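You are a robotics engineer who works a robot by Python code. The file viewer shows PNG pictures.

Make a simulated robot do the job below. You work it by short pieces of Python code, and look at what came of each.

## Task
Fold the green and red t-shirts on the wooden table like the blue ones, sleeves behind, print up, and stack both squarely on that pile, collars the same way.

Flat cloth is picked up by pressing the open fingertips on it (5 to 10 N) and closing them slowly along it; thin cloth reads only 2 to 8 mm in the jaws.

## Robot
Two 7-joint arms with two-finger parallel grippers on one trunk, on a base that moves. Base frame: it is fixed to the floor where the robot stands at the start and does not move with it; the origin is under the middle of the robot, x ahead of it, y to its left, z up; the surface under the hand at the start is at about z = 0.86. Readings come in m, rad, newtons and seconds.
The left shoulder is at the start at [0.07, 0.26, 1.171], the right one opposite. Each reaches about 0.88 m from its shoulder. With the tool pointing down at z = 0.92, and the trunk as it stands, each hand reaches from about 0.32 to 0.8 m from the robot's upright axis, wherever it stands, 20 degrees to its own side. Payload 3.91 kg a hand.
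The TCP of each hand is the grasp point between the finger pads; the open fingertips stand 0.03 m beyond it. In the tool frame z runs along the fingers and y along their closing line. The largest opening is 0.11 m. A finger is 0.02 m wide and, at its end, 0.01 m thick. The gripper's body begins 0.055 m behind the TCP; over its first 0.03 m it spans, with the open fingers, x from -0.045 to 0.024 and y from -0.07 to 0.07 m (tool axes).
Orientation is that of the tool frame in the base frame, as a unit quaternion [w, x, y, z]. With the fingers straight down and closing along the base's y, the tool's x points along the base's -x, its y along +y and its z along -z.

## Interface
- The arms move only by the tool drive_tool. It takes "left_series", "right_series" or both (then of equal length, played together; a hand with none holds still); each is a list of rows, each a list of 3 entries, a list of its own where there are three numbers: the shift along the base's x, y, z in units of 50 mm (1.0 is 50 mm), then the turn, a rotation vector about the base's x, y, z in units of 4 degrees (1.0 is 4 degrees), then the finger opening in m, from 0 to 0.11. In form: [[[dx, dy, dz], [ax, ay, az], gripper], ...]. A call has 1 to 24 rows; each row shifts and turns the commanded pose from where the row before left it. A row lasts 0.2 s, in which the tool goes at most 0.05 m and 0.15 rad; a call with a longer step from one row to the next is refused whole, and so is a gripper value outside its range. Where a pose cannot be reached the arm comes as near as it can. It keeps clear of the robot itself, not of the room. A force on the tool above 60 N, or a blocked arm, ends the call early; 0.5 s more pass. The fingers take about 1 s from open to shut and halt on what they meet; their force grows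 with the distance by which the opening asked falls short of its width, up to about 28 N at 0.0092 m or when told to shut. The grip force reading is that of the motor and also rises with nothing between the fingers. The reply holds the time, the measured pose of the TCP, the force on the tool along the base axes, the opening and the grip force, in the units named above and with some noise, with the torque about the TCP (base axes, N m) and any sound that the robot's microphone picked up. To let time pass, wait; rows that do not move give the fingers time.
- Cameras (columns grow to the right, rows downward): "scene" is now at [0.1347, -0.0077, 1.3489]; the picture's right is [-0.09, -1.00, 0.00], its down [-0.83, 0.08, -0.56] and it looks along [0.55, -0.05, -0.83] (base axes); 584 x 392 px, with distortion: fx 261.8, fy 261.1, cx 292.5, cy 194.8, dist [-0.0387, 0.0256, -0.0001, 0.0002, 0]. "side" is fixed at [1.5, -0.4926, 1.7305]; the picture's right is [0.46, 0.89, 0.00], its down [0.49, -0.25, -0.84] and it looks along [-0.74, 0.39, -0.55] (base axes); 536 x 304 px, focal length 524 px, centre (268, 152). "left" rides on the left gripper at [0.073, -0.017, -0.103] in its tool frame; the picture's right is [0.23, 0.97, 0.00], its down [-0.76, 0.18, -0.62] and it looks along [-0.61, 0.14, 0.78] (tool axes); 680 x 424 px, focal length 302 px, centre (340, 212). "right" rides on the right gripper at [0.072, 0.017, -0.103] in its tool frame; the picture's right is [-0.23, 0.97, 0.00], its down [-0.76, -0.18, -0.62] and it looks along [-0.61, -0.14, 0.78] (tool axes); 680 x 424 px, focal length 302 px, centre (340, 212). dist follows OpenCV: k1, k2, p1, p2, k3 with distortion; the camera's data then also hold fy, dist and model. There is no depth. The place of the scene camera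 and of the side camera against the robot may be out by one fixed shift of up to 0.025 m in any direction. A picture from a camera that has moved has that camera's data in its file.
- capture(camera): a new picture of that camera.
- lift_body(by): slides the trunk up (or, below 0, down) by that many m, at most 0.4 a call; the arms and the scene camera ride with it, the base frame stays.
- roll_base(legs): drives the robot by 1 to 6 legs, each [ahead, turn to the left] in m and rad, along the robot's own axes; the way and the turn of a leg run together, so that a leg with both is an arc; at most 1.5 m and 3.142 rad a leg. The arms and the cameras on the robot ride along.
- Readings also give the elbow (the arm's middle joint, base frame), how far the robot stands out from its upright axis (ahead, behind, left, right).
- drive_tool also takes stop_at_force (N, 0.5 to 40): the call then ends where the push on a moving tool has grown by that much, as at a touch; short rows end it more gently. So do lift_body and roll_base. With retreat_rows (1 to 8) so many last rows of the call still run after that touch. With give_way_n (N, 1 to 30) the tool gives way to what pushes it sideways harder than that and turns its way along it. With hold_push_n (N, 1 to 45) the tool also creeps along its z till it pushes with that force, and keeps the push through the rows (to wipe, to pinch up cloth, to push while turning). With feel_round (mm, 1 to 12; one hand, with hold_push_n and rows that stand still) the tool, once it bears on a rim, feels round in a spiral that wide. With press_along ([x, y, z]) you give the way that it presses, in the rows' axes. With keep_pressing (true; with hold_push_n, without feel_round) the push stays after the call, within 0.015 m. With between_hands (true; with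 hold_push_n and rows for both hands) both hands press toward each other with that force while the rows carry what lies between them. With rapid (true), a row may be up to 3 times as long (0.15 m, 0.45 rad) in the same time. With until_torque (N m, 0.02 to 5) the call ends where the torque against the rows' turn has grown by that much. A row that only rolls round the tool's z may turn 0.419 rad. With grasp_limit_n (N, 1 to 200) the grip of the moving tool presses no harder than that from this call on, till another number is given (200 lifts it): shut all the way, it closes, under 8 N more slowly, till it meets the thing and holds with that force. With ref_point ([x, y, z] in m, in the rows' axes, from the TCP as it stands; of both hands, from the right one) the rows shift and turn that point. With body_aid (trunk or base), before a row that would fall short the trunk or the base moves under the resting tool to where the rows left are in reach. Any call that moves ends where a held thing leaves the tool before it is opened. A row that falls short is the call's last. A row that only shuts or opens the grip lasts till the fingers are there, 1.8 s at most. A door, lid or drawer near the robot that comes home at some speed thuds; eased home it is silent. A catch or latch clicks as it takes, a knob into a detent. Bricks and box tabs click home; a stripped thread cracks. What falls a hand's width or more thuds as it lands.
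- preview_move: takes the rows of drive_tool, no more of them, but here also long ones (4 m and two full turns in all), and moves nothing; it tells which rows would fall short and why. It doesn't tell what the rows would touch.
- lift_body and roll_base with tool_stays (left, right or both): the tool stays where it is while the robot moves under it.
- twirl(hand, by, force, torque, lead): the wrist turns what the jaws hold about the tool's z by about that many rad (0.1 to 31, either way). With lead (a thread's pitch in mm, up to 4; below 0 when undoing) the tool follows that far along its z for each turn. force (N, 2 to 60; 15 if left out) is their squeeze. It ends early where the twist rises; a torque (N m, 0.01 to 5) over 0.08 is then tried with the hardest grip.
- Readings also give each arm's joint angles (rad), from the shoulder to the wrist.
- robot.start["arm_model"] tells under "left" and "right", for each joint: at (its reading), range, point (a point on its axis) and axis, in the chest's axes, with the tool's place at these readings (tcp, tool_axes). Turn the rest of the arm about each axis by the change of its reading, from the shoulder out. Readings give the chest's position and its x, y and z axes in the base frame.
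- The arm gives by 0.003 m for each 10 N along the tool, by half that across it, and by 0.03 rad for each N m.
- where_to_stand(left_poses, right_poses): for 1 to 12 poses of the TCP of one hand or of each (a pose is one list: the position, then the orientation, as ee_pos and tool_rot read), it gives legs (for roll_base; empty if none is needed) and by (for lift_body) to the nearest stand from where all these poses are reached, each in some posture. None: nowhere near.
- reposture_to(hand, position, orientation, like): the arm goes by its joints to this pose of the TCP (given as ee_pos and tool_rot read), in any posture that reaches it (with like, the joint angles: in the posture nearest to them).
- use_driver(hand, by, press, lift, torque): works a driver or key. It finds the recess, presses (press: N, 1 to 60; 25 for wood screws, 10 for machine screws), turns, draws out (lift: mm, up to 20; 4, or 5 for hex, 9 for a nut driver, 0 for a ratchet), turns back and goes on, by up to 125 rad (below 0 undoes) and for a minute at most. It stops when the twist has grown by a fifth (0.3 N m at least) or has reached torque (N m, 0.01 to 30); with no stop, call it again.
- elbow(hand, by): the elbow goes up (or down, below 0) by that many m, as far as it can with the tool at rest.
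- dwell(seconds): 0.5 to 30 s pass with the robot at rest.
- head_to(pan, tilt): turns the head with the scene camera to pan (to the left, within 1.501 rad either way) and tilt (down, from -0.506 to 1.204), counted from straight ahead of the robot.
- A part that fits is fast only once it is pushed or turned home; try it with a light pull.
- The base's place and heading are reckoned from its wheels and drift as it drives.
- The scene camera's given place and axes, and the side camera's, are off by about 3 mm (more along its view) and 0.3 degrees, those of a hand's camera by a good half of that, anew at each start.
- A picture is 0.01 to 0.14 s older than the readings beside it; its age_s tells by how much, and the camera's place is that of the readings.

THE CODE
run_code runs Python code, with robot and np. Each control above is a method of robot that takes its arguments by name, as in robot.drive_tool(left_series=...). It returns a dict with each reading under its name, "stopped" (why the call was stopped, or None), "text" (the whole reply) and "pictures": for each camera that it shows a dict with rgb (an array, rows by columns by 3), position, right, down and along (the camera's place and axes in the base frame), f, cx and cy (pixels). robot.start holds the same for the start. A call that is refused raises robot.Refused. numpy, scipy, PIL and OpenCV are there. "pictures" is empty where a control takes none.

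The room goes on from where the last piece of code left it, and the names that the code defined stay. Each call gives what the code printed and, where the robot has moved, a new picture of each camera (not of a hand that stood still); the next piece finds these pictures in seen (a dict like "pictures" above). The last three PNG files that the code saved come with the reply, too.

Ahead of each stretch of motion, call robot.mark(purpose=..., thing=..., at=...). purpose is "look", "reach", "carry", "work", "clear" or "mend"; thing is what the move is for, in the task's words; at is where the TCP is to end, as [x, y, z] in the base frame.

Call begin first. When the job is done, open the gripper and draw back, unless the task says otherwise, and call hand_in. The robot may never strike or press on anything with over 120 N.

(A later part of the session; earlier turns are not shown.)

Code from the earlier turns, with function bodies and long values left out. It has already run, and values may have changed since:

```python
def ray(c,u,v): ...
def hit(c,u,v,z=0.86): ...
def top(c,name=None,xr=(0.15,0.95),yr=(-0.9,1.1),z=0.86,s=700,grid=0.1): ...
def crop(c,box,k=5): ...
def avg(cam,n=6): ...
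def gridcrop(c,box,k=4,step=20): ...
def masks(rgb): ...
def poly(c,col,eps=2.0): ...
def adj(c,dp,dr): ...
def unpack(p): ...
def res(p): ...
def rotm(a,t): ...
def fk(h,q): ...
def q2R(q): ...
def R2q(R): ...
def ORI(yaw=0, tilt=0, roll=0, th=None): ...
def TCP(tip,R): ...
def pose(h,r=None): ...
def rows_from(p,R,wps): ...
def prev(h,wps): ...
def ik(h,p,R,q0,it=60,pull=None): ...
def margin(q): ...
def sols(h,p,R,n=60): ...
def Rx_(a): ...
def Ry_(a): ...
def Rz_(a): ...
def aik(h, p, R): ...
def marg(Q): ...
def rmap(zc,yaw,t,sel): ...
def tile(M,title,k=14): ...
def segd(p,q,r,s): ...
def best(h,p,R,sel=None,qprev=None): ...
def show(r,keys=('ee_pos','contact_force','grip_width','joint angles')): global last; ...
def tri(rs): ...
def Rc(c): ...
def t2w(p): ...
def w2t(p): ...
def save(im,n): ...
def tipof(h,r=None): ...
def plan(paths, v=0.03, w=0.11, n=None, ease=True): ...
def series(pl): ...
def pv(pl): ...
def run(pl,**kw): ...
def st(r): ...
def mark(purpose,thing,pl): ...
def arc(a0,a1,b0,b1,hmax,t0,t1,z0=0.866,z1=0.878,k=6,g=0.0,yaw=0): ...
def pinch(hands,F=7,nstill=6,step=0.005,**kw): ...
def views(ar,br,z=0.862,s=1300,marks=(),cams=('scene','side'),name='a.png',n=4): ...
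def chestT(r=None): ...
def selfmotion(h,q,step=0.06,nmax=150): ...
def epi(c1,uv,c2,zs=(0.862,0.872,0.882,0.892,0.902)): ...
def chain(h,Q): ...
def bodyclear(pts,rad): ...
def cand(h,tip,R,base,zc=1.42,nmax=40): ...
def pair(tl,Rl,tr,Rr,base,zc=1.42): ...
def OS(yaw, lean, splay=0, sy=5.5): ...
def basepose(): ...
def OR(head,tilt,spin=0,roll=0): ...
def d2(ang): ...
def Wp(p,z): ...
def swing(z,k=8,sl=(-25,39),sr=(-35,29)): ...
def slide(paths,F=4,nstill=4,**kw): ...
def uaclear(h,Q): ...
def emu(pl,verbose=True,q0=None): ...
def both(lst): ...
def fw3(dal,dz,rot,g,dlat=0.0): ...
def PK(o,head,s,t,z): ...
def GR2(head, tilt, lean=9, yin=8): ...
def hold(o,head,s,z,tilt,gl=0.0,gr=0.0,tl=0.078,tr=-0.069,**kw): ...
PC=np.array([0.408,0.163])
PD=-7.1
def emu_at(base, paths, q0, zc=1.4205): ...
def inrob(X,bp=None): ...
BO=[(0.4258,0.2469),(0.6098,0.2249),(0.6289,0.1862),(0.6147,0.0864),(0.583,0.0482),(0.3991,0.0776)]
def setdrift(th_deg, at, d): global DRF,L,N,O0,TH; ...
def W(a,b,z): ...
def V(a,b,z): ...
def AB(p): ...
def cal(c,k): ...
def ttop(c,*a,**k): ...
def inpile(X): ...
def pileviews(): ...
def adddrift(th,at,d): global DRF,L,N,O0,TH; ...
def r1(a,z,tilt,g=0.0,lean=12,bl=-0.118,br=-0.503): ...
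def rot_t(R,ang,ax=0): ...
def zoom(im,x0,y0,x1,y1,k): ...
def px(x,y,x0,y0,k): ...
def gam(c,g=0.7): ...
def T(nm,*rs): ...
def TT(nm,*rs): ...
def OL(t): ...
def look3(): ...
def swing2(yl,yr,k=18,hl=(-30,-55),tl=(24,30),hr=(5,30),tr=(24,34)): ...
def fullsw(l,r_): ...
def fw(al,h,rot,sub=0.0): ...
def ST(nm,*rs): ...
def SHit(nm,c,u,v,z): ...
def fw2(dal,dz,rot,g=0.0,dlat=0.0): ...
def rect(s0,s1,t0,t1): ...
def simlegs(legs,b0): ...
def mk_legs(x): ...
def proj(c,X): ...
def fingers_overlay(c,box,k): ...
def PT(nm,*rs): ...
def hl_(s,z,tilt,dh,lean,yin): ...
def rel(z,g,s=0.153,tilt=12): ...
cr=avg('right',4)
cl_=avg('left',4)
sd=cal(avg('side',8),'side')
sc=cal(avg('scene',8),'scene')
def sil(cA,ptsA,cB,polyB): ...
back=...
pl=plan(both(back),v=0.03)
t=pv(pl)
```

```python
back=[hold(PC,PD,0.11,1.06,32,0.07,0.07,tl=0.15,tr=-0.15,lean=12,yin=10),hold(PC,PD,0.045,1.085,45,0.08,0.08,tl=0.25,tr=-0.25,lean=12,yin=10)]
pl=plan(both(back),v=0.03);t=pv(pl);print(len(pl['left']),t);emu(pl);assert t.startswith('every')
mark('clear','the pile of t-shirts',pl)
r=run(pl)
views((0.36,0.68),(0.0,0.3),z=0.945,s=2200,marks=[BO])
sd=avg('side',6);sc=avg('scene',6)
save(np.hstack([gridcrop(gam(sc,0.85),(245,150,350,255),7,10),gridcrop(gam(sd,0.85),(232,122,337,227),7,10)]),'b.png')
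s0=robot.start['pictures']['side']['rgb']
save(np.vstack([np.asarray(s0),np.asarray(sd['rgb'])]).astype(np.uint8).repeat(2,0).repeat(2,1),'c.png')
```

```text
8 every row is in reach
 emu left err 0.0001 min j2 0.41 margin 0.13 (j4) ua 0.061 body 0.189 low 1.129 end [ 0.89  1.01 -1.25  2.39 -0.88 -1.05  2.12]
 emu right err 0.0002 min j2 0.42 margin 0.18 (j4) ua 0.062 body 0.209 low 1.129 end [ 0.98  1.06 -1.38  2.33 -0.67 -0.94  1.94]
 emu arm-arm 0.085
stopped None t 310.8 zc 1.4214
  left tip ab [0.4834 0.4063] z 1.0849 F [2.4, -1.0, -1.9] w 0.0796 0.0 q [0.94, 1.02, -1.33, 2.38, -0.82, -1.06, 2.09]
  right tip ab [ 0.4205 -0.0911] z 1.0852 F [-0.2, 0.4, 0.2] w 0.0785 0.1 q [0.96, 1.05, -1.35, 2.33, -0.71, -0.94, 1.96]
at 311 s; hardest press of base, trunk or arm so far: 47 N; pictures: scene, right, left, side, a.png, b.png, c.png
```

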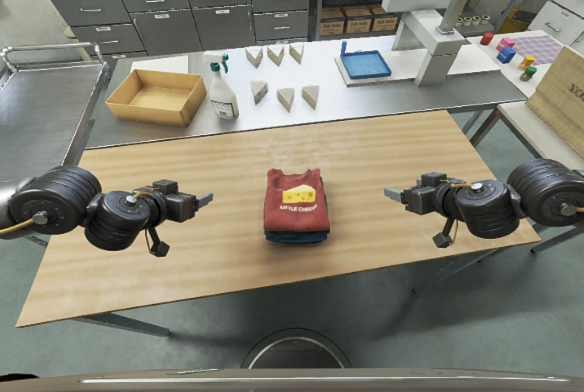

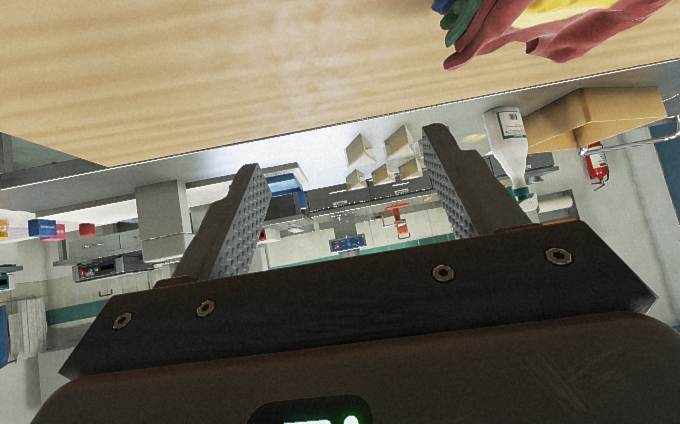

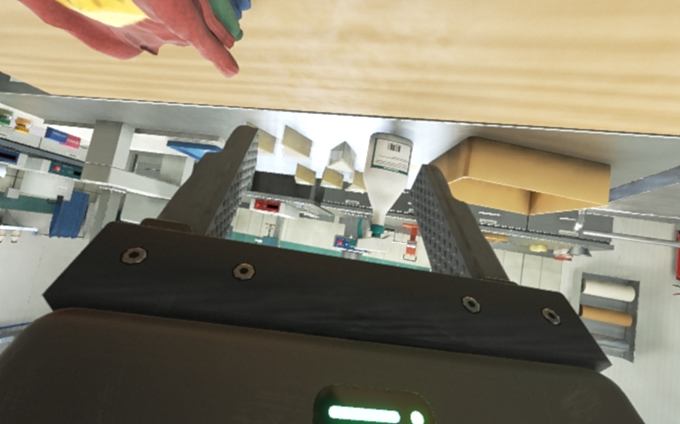

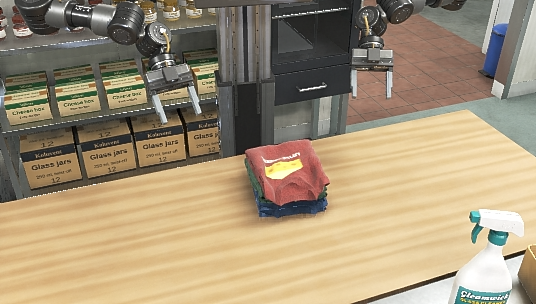

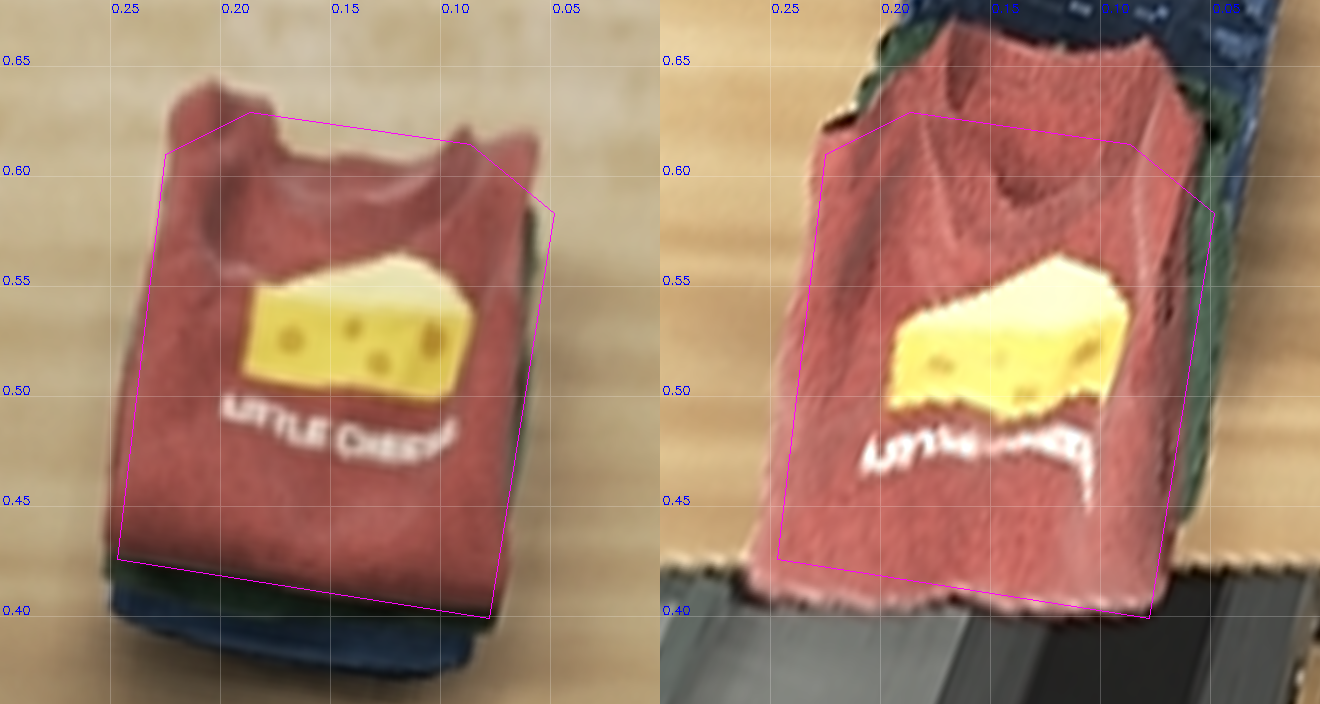

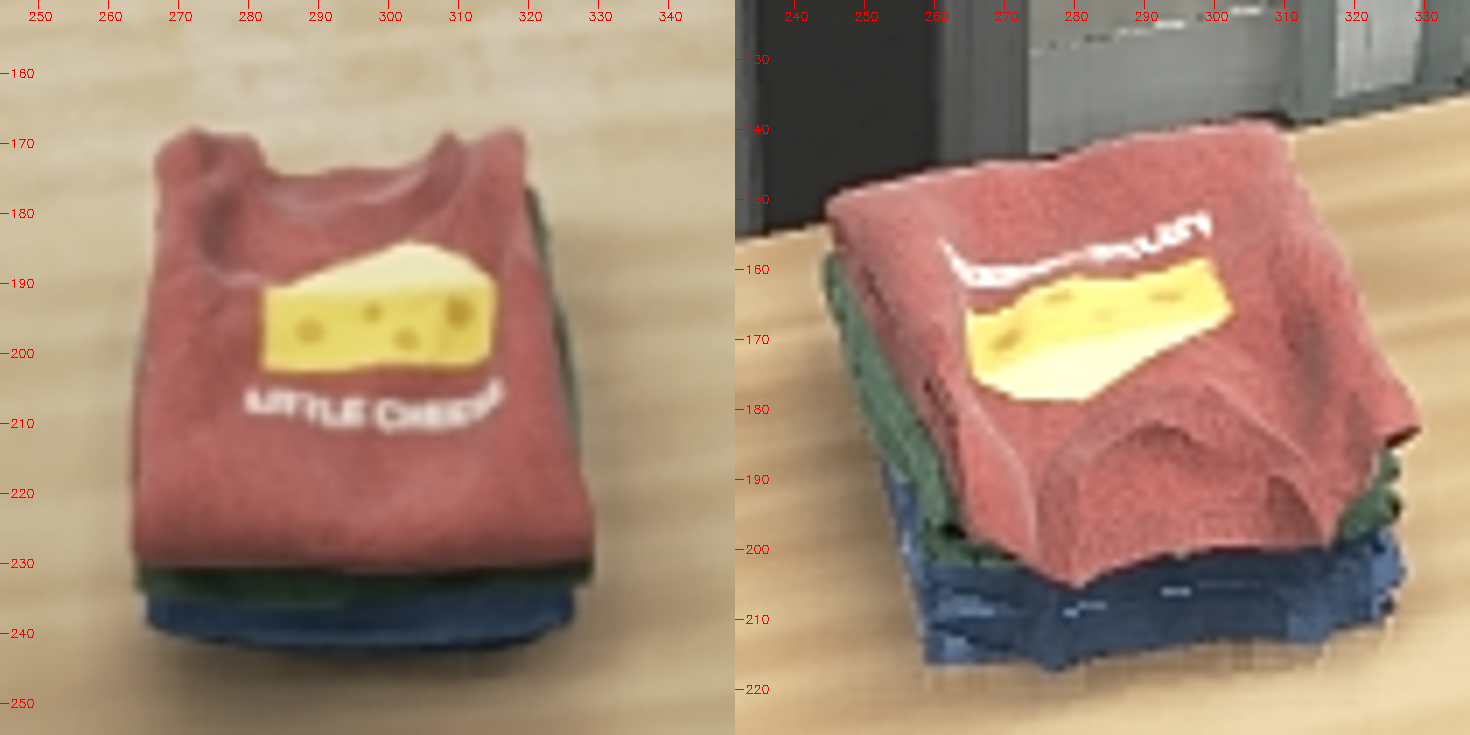

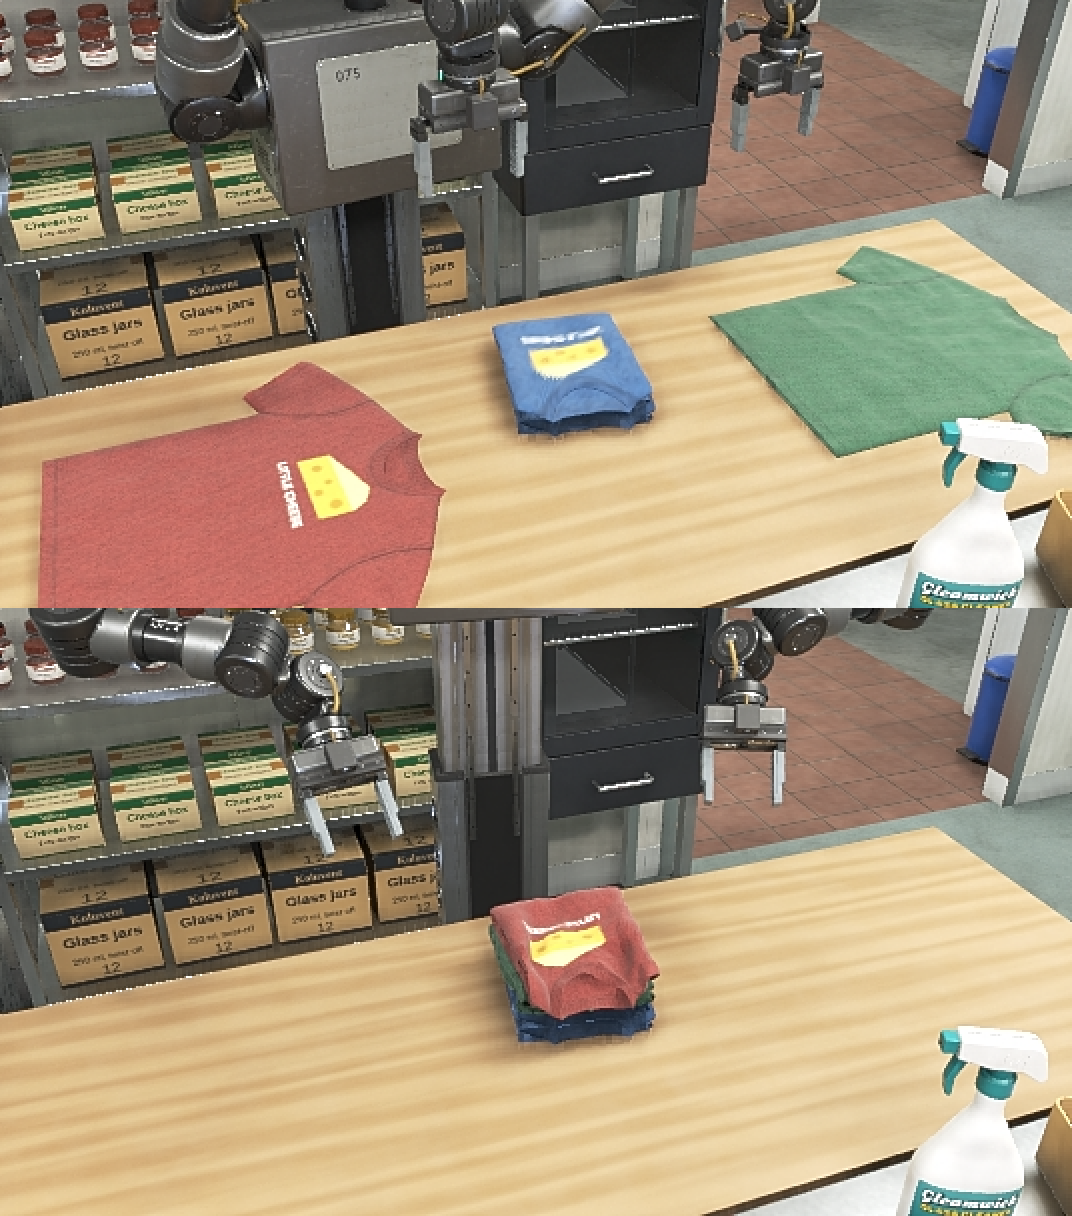

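Request:
hand_in()

```text
Handed in.
```

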